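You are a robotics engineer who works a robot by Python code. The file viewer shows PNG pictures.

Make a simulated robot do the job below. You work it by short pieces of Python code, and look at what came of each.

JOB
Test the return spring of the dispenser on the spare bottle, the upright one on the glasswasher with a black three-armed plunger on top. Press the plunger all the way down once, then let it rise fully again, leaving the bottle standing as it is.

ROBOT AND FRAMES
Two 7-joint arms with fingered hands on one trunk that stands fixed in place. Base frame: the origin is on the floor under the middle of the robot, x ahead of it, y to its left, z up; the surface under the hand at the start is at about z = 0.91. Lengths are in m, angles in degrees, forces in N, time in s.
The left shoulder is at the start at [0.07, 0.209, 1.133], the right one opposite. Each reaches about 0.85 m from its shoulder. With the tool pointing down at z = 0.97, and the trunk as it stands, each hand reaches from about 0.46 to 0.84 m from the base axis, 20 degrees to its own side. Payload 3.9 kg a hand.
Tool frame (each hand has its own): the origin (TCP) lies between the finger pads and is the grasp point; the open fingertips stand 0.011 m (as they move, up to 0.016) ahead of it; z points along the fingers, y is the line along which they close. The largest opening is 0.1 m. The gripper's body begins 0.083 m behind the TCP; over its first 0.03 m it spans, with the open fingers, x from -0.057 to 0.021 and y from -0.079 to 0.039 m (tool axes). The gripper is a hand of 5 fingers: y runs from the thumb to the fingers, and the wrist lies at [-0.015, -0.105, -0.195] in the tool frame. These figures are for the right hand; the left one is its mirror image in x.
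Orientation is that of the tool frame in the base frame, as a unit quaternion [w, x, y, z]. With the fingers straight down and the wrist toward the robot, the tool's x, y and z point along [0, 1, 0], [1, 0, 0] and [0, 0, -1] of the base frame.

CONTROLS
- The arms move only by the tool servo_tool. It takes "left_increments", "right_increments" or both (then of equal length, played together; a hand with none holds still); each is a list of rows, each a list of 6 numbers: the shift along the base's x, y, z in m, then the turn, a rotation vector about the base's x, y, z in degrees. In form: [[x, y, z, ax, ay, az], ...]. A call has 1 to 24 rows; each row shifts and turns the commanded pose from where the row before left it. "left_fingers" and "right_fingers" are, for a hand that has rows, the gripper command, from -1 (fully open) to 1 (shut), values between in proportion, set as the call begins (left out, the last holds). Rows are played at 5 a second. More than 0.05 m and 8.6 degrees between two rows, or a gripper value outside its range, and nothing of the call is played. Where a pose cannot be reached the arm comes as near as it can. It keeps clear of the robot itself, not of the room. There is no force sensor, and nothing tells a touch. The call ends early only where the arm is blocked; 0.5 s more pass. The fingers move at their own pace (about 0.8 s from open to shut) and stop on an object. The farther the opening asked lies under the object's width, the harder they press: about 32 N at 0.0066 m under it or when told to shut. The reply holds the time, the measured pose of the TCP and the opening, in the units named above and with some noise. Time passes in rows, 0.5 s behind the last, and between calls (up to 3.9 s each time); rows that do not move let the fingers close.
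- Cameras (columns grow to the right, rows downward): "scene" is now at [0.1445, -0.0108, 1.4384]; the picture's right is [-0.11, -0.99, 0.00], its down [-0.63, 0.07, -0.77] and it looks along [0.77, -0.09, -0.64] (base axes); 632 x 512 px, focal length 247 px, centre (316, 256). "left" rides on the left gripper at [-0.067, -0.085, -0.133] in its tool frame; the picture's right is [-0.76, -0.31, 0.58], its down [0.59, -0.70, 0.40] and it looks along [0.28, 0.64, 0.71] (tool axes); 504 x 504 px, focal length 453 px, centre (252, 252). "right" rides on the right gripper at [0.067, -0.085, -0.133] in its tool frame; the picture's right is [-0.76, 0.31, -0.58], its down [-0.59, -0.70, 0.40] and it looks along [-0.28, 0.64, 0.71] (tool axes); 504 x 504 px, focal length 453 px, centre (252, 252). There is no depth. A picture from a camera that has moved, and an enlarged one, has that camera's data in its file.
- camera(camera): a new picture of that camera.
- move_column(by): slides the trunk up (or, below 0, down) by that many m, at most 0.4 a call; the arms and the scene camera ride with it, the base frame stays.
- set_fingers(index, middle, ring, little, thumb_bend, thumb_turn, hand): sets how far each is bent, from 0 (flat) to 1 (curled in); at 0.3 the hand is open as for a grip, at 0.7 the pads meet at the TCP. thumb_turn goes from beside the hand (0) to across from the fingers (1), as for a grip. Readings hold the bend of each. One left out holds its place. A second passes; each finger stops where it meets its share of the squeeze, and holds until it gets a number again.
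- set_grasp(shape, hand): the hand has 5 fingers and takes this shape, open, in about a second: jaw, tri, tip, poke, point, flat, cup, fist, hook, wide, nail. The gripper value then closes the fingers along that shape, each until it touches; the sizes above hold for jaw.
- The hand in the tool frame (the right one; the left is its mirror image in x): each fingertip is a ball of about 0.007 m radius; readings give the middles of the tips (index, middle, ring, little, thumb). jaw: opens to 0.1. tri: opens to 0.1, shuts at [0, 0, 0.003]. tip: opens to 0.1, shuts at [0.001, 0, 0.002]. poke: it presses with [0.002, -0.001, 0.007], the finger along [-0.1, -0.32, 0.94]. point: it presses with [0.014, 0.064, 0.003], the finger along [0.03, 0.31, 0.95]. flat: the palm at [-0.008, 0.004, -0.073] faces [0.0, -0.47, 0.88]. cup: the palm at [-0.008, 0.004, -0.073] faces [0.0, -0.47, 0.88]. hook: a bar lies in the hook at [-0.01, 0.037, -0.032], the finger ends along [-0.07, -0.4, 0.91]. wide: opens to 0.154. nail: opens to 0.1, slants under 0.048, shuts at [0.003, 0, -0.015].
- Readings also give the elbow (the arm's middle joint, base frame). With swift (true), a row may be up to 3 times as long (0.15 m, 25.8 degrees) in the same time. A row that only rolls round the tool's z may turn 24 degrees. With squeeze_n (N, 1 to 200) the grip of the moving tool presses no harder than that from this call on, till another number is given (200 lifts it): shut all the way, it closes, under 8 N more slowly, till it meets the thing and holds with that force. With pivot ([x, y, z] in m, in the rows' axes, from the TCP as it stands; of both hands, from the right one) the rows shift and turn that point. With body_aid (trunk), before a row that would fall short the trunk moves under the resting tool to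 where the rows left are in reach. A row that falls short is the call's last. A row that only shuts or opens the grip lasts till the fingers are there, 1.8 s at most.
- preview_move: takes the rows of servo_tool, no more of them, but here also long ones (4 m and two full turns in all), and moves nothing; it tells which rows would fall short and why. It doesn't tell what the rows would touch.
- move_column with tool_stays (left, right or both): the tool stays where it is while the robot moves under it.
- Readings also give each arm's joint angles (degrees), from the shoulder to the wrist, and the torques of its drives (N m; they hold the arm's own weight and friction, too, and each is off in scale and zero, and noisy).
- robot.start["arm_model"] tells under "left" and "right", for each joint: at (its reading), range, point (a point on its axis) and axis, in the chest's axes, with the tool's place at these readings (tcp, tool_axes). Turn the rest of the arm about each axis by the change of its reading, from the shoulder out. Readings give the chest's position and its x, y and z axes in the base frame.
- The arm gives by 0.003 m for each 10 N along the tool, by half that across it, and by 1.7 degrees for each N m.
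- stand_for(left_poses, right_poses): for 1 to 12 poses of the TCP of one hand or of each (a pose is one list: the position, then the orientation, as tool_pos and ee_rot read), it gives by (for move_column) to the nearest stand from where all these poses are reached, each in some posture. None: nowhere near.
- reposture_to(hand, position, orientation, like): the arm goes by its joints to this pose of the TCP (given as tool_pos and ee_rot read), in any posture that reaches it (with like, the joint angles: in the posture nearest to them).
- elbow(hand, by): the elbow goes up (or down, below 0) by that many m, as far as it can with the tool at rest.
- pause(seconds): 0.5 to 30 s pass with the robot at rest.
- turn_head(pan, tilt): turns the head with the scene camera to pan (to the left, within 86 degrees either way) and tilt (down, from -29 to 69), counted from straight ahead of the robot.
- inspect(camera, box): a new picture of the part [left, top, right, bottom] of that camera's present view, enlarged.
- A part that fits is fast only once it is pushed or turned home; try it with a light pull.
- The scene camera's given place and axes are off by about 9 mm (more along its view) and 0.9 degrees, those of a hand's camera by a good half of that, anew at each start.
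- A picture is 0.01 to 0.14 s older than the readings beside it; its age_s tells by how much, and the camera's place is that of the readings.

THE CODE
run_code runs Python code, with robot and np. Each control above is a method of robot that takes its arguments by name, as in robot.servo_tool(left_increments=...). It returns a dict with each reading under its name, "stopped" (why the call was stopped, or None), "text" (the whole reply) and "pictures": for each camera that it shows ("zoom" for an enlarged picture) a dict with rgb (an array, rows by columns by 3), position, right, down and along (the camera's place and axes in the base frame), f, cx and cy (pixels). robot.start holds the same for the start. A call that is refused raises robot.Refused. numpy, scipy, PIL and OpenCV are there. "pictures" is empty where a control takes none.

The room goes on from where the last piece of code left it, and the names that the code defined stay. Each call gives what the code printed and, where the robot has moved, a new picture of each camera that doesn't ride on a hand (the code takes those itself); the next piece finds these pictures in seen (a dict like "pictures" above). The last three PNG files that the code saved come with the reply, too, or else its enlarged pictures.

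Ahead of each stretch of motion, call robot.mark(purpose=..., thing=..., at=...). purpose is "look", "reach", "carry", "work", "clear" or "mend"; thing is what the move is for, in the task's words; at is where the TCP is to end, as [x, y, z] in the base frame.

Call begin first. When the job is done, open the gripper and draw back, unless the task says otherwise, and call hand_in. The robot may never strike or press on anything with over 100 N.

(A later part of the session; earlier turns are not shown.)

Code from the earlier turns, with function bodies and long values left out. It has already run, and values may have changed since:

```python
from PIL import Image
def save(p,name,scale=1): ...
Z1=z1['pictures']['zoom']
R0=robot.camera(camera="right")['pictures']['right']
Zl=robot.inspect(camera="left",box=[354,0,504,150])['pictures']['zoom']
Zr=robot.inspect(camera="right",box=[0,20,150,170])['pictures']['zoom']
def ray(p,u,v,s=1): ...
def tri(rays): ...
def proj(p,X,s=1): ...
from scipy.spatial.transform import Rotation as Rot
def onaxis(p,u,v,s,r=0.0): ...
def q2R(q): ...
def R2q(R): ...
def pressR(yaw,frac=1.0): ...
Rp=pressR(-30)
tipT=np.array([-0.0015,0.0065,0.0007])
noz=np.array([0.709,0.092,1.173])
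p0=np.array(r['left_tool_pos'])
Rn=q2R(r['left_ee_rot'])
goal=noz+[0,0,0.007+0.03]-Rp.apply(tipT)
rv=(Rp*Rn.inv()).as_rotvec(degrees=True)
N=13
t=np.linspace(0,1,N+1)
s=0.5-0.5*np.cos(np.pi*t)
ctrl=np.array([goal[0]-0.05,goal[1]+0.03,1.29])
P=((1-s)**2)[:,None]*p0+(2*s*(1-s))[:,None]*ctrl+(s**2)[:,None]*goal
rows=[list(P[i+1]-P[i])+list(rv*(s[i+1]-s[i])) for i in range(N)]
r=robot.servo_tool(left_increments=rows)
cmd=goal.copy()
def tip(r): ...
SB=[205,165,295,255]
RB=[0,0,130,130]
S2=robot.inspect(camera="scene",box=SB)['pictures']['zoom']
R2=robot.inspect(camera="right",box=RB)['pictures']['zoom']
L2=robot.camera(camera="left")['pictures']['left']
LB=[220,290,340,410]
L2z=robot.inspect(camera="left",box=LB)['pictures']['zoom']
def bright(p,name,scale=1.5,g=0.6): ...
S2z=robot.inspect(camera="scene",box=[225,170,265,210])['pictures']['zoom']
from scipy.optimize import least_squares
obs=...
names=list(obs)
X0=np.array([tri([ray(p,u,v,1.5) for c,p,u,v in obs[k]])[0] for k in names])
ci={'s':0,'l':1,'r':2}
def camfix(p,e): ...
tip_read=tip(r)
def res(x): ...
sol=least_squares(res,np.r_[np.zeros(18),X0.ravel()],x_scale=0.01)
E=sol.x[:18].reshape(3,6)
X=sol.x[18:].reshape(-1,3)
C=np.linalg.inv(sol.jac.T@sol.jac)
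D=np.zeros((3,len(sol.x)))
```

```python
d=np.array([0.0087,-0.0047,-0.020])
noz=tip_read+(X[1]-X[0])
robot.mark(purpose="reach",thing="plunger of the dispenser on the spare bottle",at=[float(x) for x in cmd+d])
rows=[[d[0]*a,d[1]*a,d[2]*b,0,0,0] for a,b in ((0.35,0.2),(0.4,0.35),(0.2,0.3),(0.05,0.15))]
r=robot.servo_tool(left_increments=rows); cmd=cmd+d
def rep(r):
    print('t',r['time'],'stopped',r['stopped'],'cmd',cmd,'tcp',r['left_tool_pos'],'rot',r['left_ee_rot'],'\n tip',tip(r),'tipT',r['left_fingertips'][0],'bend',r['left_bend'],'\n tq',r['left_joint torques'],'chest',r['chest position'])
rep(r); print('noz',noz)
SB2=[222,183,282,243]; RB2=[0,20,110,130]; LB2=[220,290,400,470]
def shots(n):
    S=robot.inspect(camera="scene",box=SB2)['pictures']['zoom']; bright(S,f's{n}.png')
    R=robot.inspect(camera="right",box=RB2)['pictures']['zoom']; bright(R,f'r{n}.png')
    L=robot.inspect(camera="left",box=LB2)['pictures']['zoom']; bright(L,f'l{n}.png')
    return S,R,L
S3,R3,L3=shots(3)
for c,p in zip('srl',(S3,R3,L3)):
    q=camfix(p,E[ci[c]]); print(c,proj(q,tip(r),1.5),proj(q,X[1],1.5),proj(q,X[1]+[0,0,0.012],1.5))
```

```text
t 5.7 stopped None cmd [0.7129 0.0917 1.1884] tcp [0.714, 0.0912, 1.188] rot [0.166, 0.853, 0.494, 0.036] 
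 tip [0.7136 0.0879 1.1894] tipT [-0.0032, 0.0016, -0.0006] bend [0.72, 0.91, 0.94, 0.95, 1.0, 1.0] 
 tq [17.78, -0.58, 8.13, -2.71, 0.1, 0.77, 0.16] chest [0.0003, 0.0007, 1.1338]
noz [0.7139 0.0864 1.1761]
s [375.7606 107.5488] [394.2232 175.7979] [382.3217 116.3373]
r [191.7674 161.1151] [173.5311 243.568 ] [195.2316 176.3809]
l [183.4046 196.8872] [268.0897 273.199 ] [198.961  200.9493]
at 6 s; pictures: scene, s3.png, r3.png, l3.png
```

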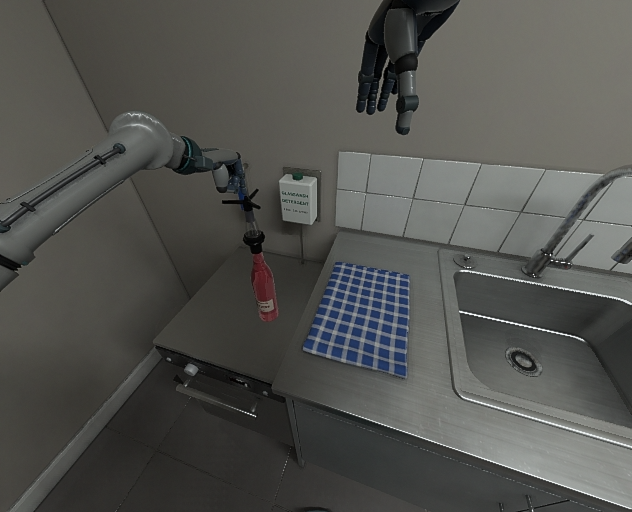

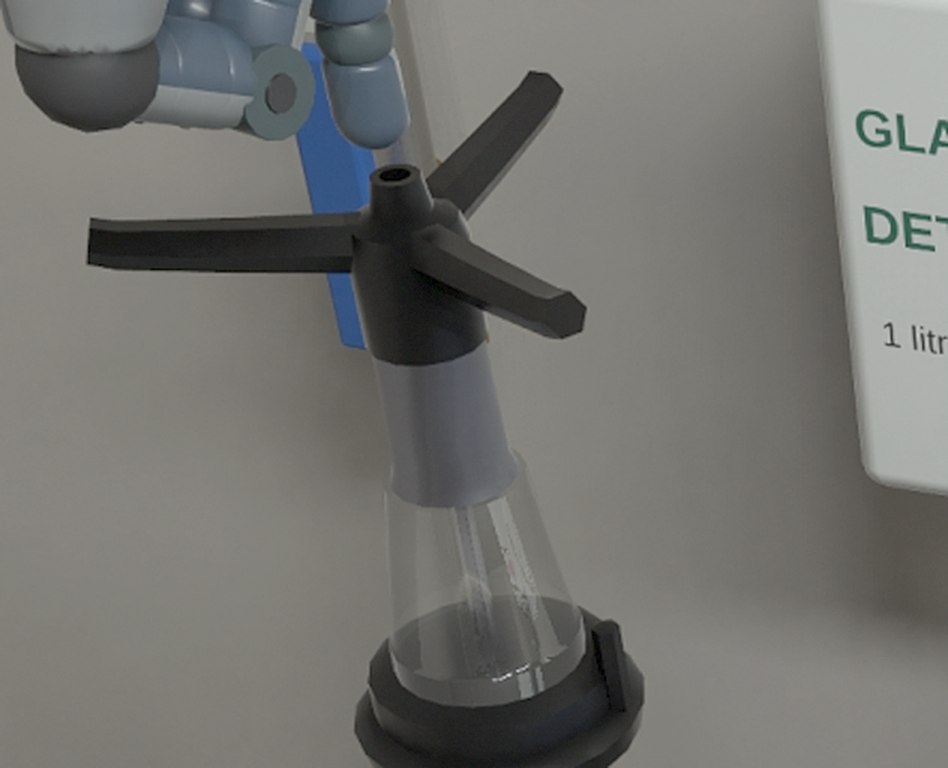

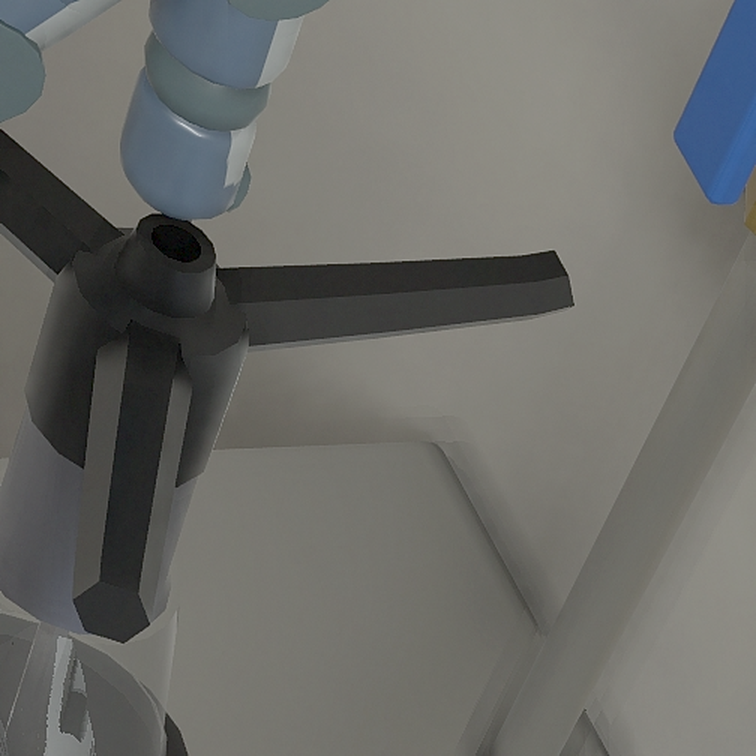

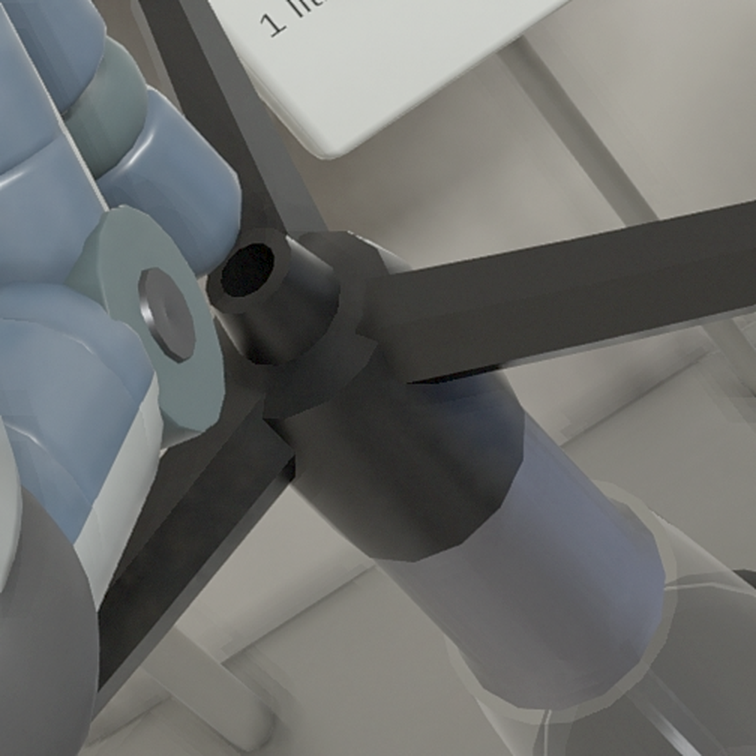

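```python
robot.mark(purpose="work",thing="plunger of the dispenser on the spare bottle",at=[0.7134,0.0903,1.155])
rows=[[0.0005,-0.0014,-0.003,0,0,0]]+[[0,0,-0.003,0,0,0]]*5
r=robot.servo_tool(left_increments=rows); cmd=cmd+np.array(rows)[:,:3].sum(0)
rep(r)
S4,R4,L4=shots(4)
```

```text
t 7.3 stopped None cmd [0.7134 0.0903 1.1704] tcp [0.7136, 0.0899, 1.1725] rot [0.168, 0.852, 0.494, 0.038] 
 tip [0.715  0.0864 1.1733] tipT [-0.0024, 0.003, 0.0004] bend [0.72, 0.91, 0.94, 0.95, 1.0, 1.0] 
 tq [14.41, -1.16, 6.3, -1.45, -0.02, 0.3, 0.2] chest [-0.0006, 0.001, 1.1336]
at 7 s; pictures: scene, s4.png, r4.png, l4.png
```

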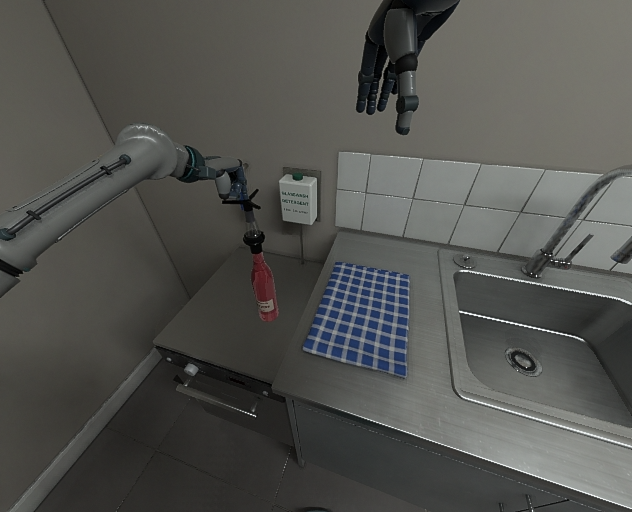

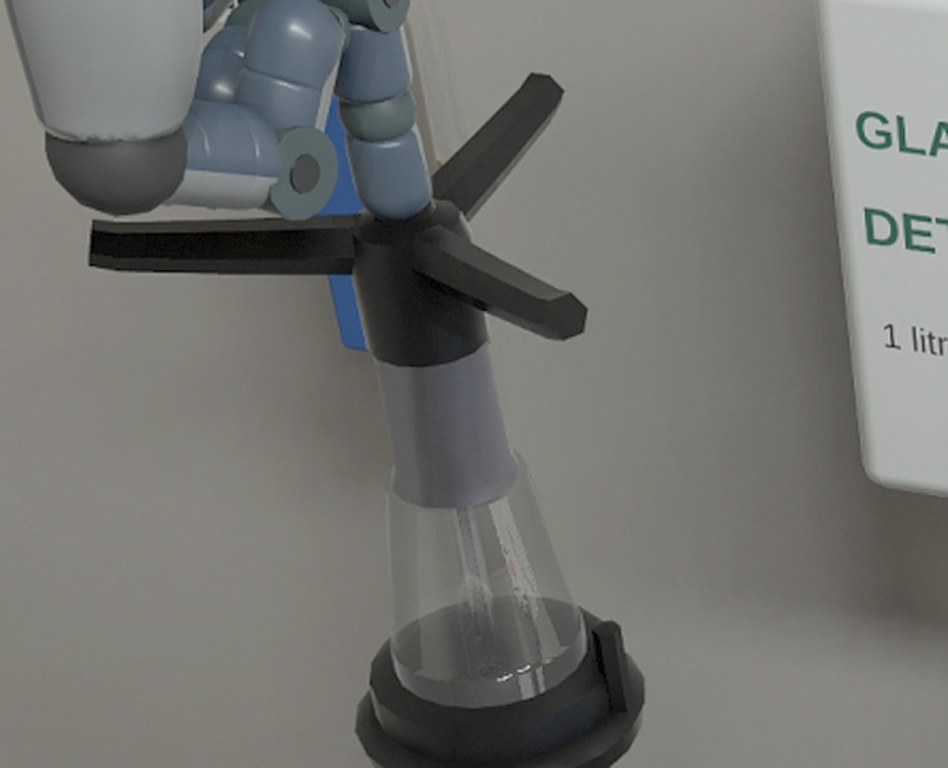

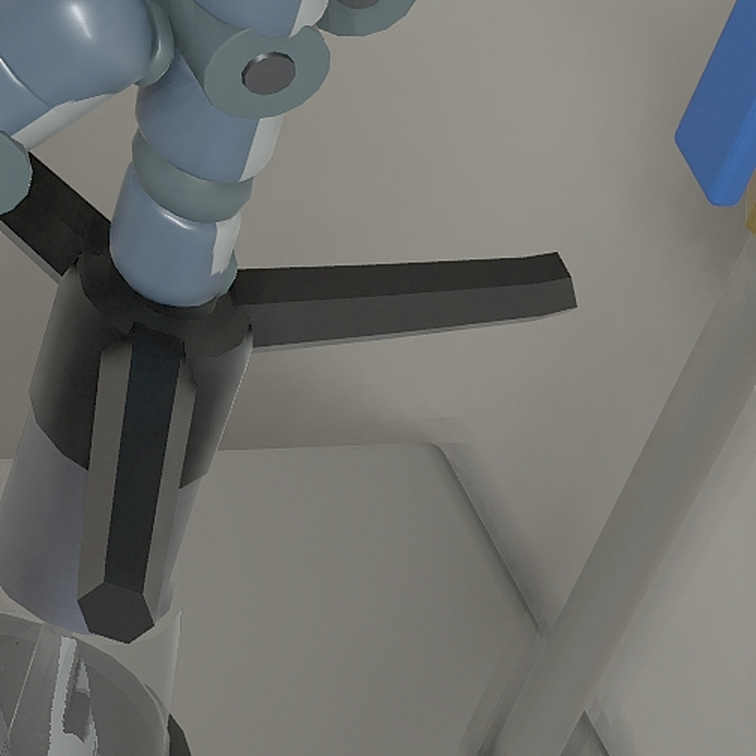

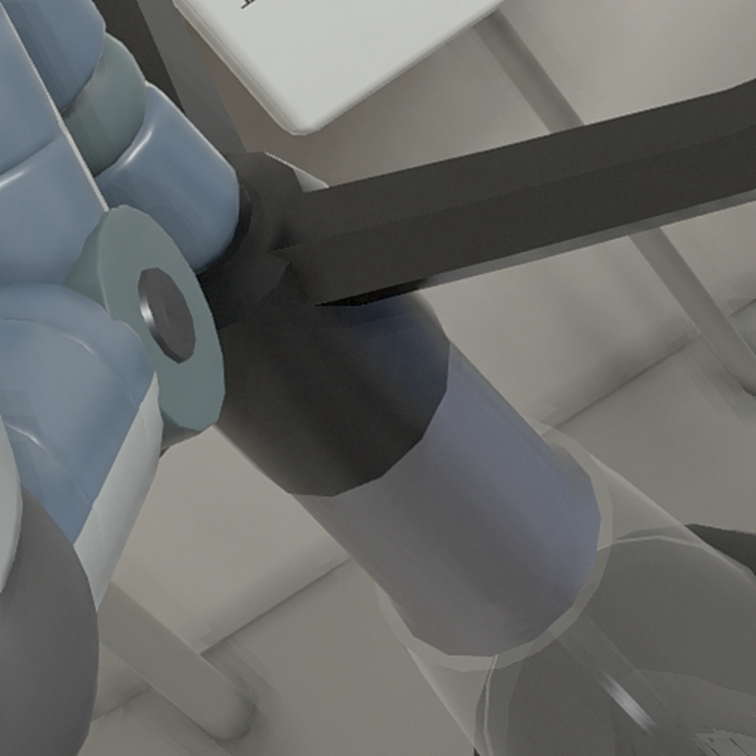

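```python
rows=[[0,0,-0.003,0,0,0]]*5
r=robot.servo_tool(left_increments=rows); cmd=cmd+np.array(rows)[:,:3].sum(0)
rep(r)
S5,R5,L5=shots(5)
```

```text
t 8.7 stopped None cmd [0.7134 0.0903 1.1554] tcp [0.7133, 0.0905, 1.1621] rot [0.171, 0.852, 0.493, 0.039] 
 tip [0.7146 0.0872 1.1624] tipT [-0.0022, 0.0027, 0.0009] bend [0.72, 0.91, 0.94, 0.95, 1.0, 1.0] 
 tq [11.22, -1.5, 4.19, -1.22, -0.07, -0.6, 0.04] chest [-0.0025, -0.0009, 1.1328]
at 9 s; pictures: scene, s5.png, r5.png, l5.png
```

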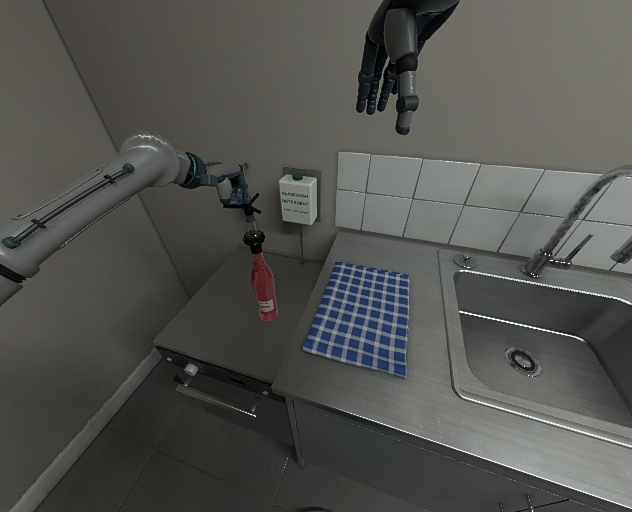

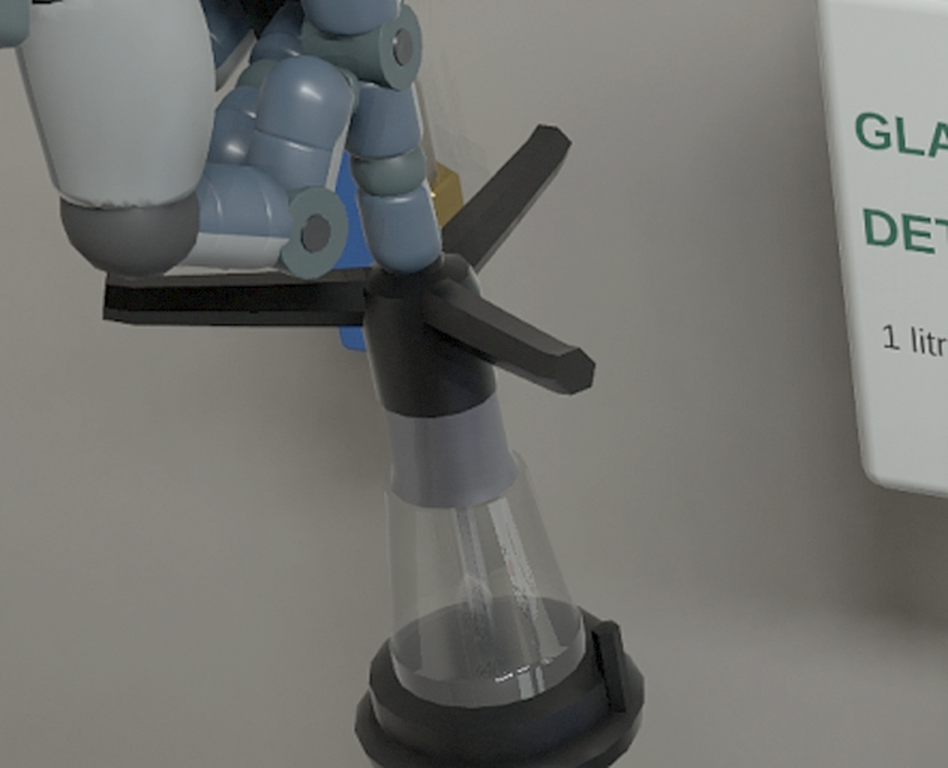

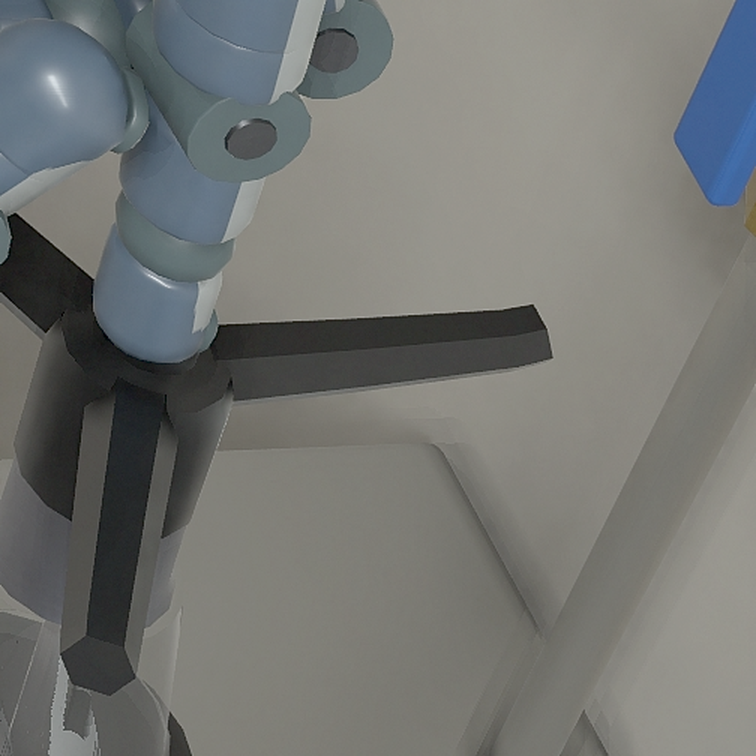

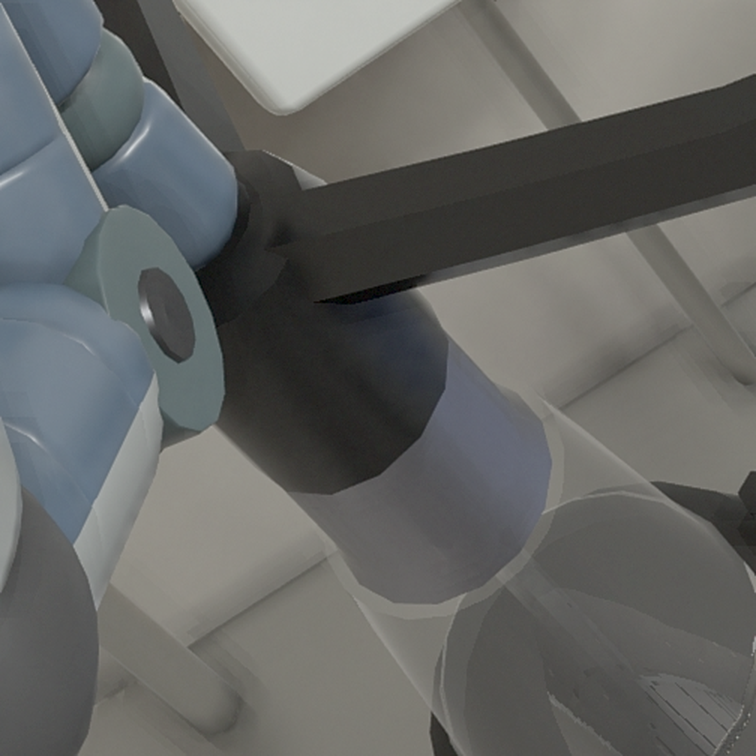

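```python
rows=[[0,0,-0.003,0,0,0]]*5
r=robot.servo_tool(left_increments=rows); cmd=cmd+np.array(rows)[:,:3].sum(0)
rep(r)
S6,R6,L6=shots(6)
```

```text
t 10.2 stopped None cmd [0.7134 0.0903 1.1404] tcp [0.7122, 0.0896, 1.1607] rot [0.18, 0.85, 0.493, 0.043] 
 tip [0.7149 0.0853 1.1617] tipT [-0.0024, 0.0045, 0.0009] bend [0.72, 0.91, 0.94, 0.95, 1.0, 1.0] 
 tq [1.05, -3.68, -3.25, 1.93, 0.03, -3.42, -0.16] chest [-0.003, -0.001, 1.1328]
at 10 s; pictures: scene, s6.png, r6.png, l6.png
```

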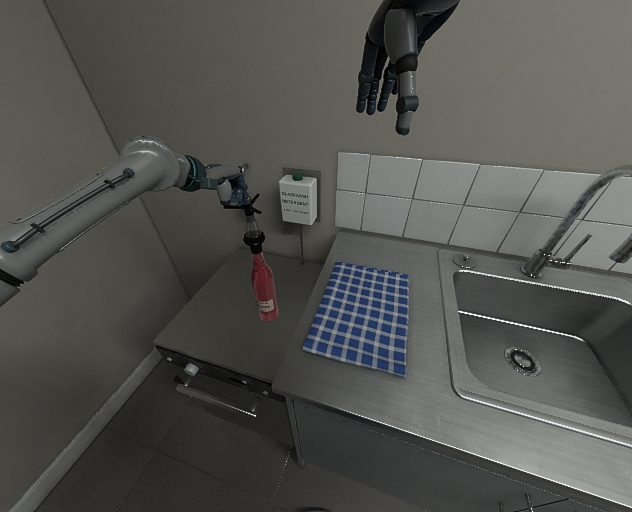

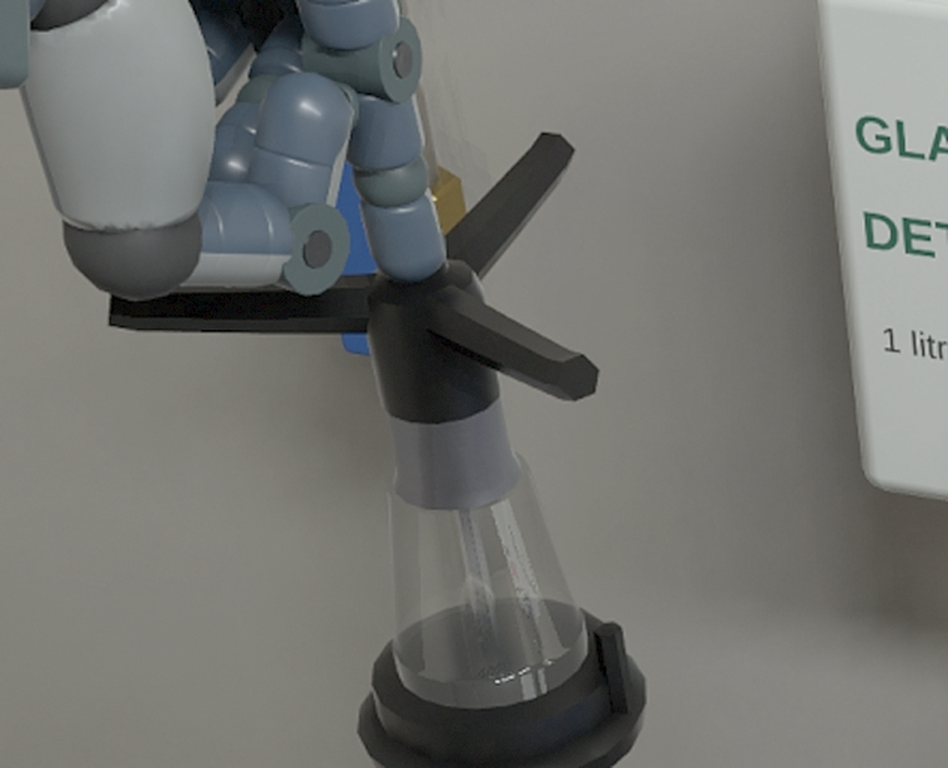

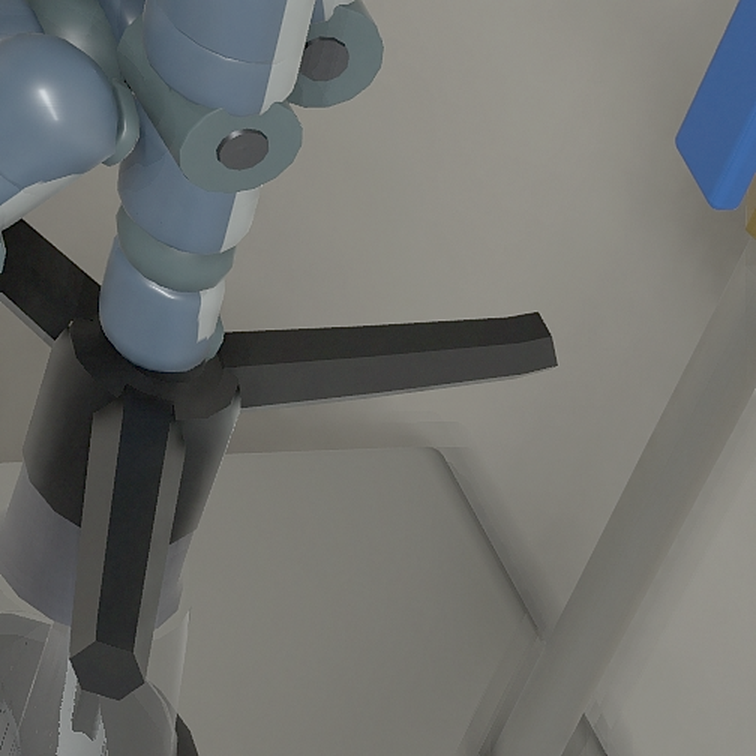

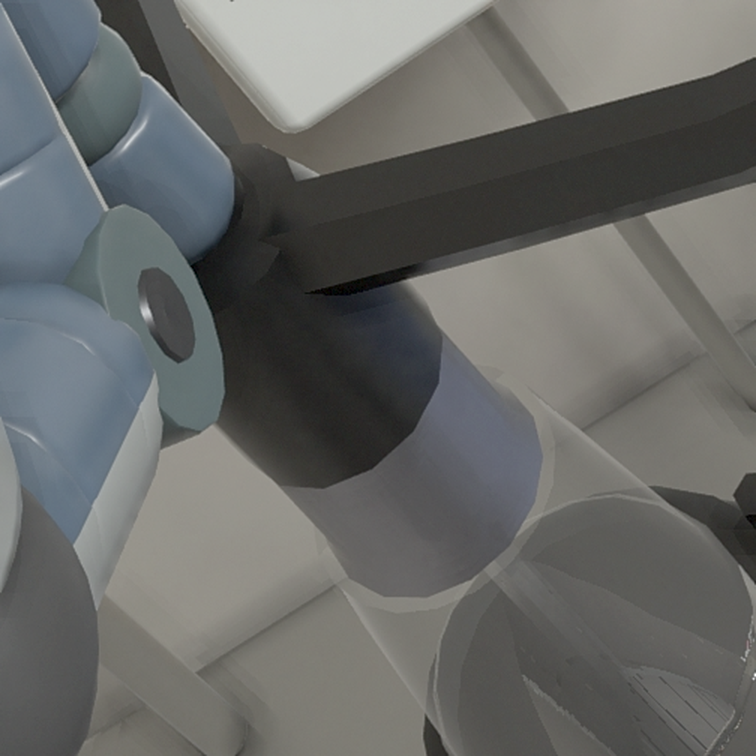

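```python
robot.mark(purpose="work",thing="plunger of the dispenser on the spare bottle",at=[0.7134,0.0903,1.1904])
rows=[[0,0,z,0,0,0] for z in (0.004,0.006,0.006,0.005,0.004,0.004,0.004,0.004,0.005,0.008)]
back=[[0,0,0.012,0,0,0],[-0.006,0.003,0.016,0,0,0],[-0.018,0.010,0.018,0,0,0],[-0.030,0.017,0.016,0,0,0],[-0.034,0.020,0.011,0,0,0],[-0.026,0.015,0.006,0,0,0],[-0.012,0.007,0.002,0,0,0]]
r=robot.servo_tool(left_increments=rows); cmd=cmd+np.array(rows)[:,:3].sum(0)
rep(r)
if r['stopped'] is None and r['left_tool_pos'][2]>1.185:
    end=cmd+np.array(back)[:,:3].sum(0)
    robot.mark(purpose="clear",thing="plunger of the dispenser on the spare bottle",at=[float(x) for x in end])
    r=robot.servo_tool(left_increments=back,left_fingers=-1); cmd=end
    rep(r); print(r['left_opening'],r['left_shape'])
S7=robot.inspect(camera="scene",box=SB2)['pictures']['zoom']; bright(S7,'s7.png')
R7=robot.inspect(camera="right",box=RB2)['pictures']['zoom']; bright(R7,'r7.png')
Z7=robot.inspect(camera="scene",box=[200,150,320,330])['pictures']['zoom']
Image.fromarray(np.hstack([Z1['rgb'][:,150:450],Z7['rgb'][:,150:450]])).resize((900,768),Image.LANCZOS).save('cmp.png')
```

```text
t 12.7 stopped None cmd [0.7134 0.0903 1.1904] tcp [0.7128, 0.09, 1.1918] rot [0.166, 0.855, 0.491, 0.038] 
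 tip [0.7119 0.0868 1.1926] tipT [-0.0033, 0.001, -0.0002] bend [0.73, 0.91, 0.94, 0.95, 1.0, 1.0] 
 tq [17.65, -1.3, 7.91, -2.2, -0.07, 0.91, 0.24] chest [0.0003, -0.0007, 1.1335]
t 14.5 stopped None cmd [0.5874 0.1623 1.2714] tcp [0.5858, 0.1618, 1.271] rot [0.167, 0.854, 0.491, 0.037] 
 tip [0.5862 0.1584 1.2713] tipT [-0.0027, 0.002, 0.0007] bend [0.72, 0.91, 0.94, 0.95, 1.0, 1.0] 
 tq [11.94, -4.42, 8.2, -3.25, -0.01, 0.73, 0.14] chest [-0.0002, -0.0007, 1.1315]
0.0 poke
at 14 s; pictures: scene, s7.png, r7.png, cmp.png
```

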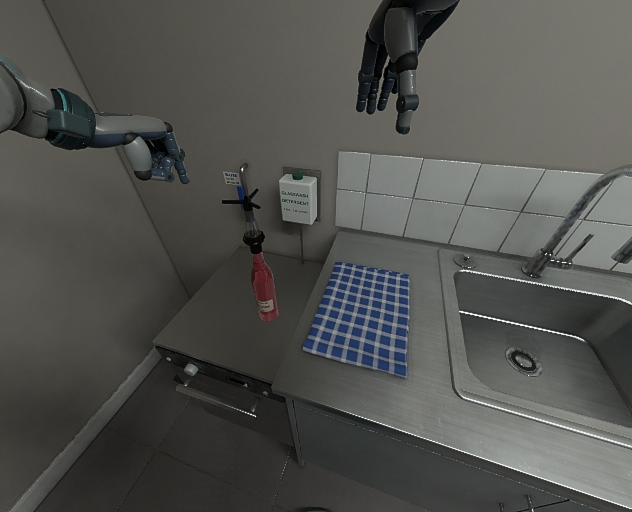

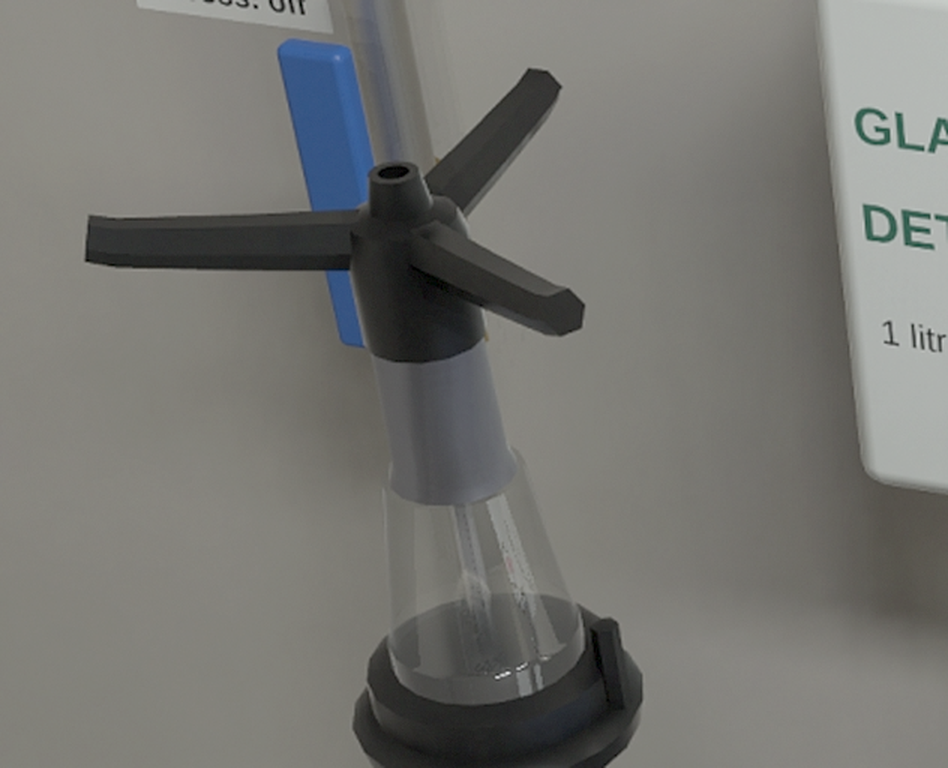

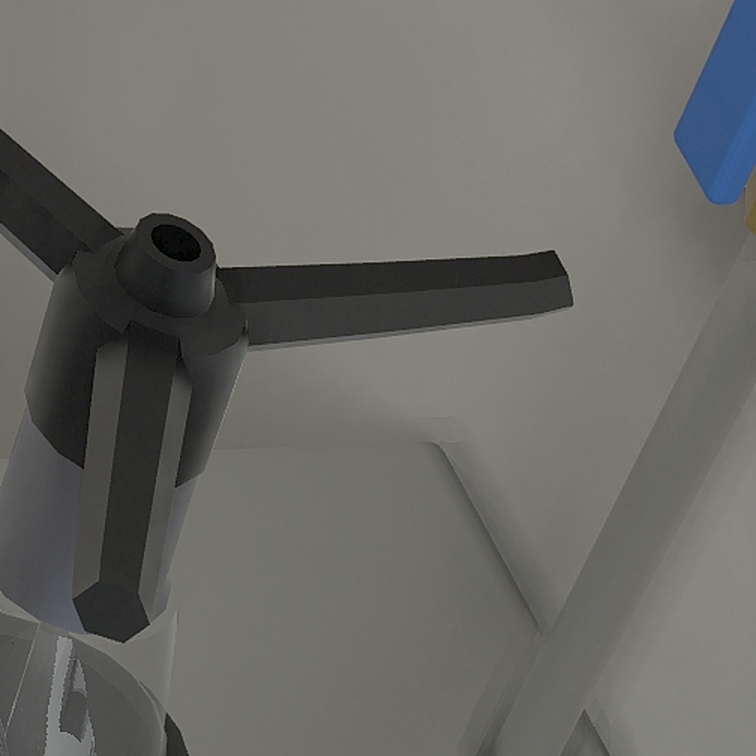

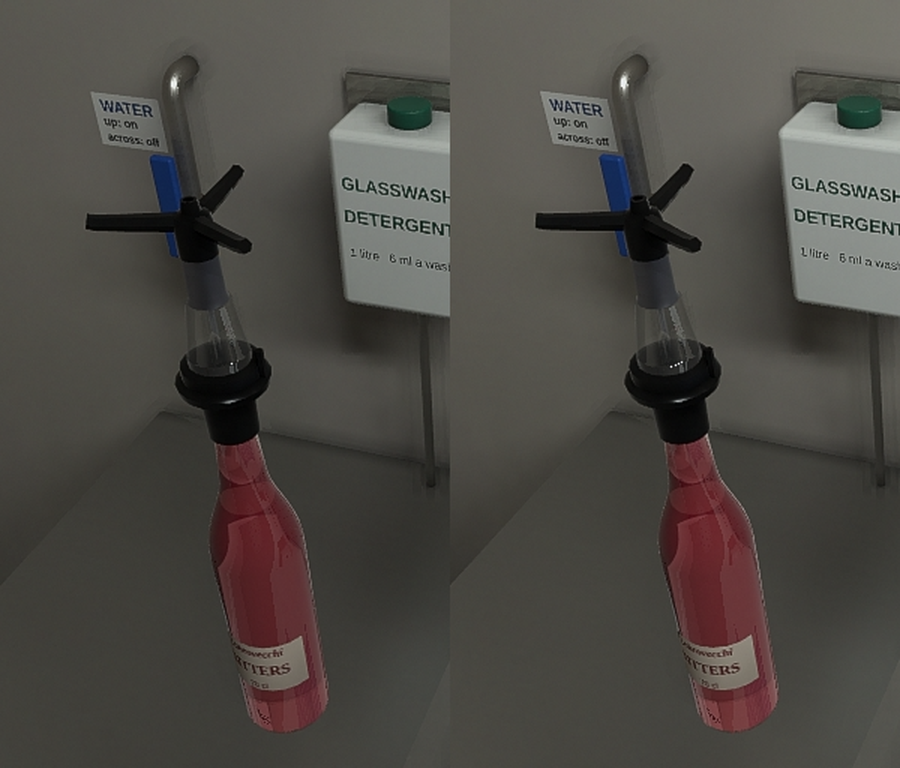

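```python
robot.mark(purpose="clear",thing="plunger of the dispenser on the spare bottle",at=[float(x) for x in cmd])
r=robot.set_grasp(shape="jaw",hand="left")
print(r['left_opening'],r['left_shape'],r['left_tool_pos'],r['stopped'])
Z8=robot.inspect(camera="scene",box=[200,150,320,330])['pictures']['zoom']
Image.fromarray(np.hstack([Z1['rgb'][:,150:450],Z8['rgb'][:,150:450]])).resize((900,768),Image.LANCZOS).save('cmp2.png')
```

```text
0.097 jaw [0.5859, 0.1615, 1.2708] None
at 15 s; pictures: scene, cmp2.png
```

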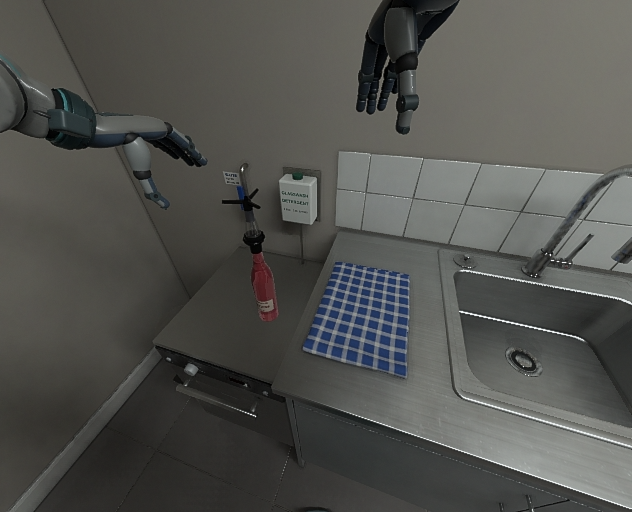

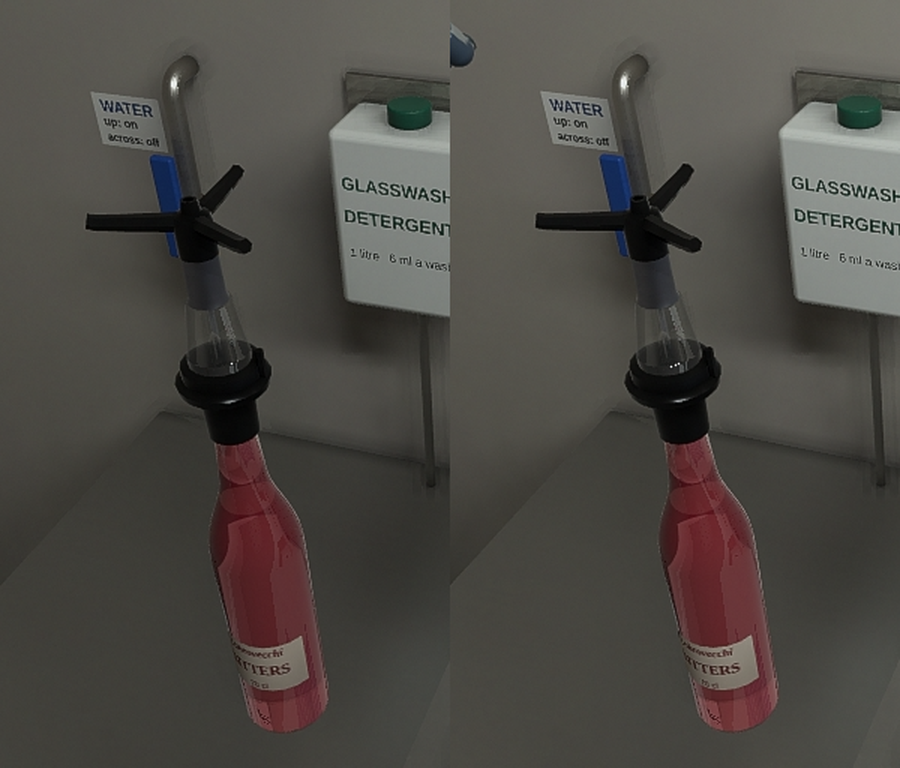

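Request:
hand_in()

```text
Handed in.
```

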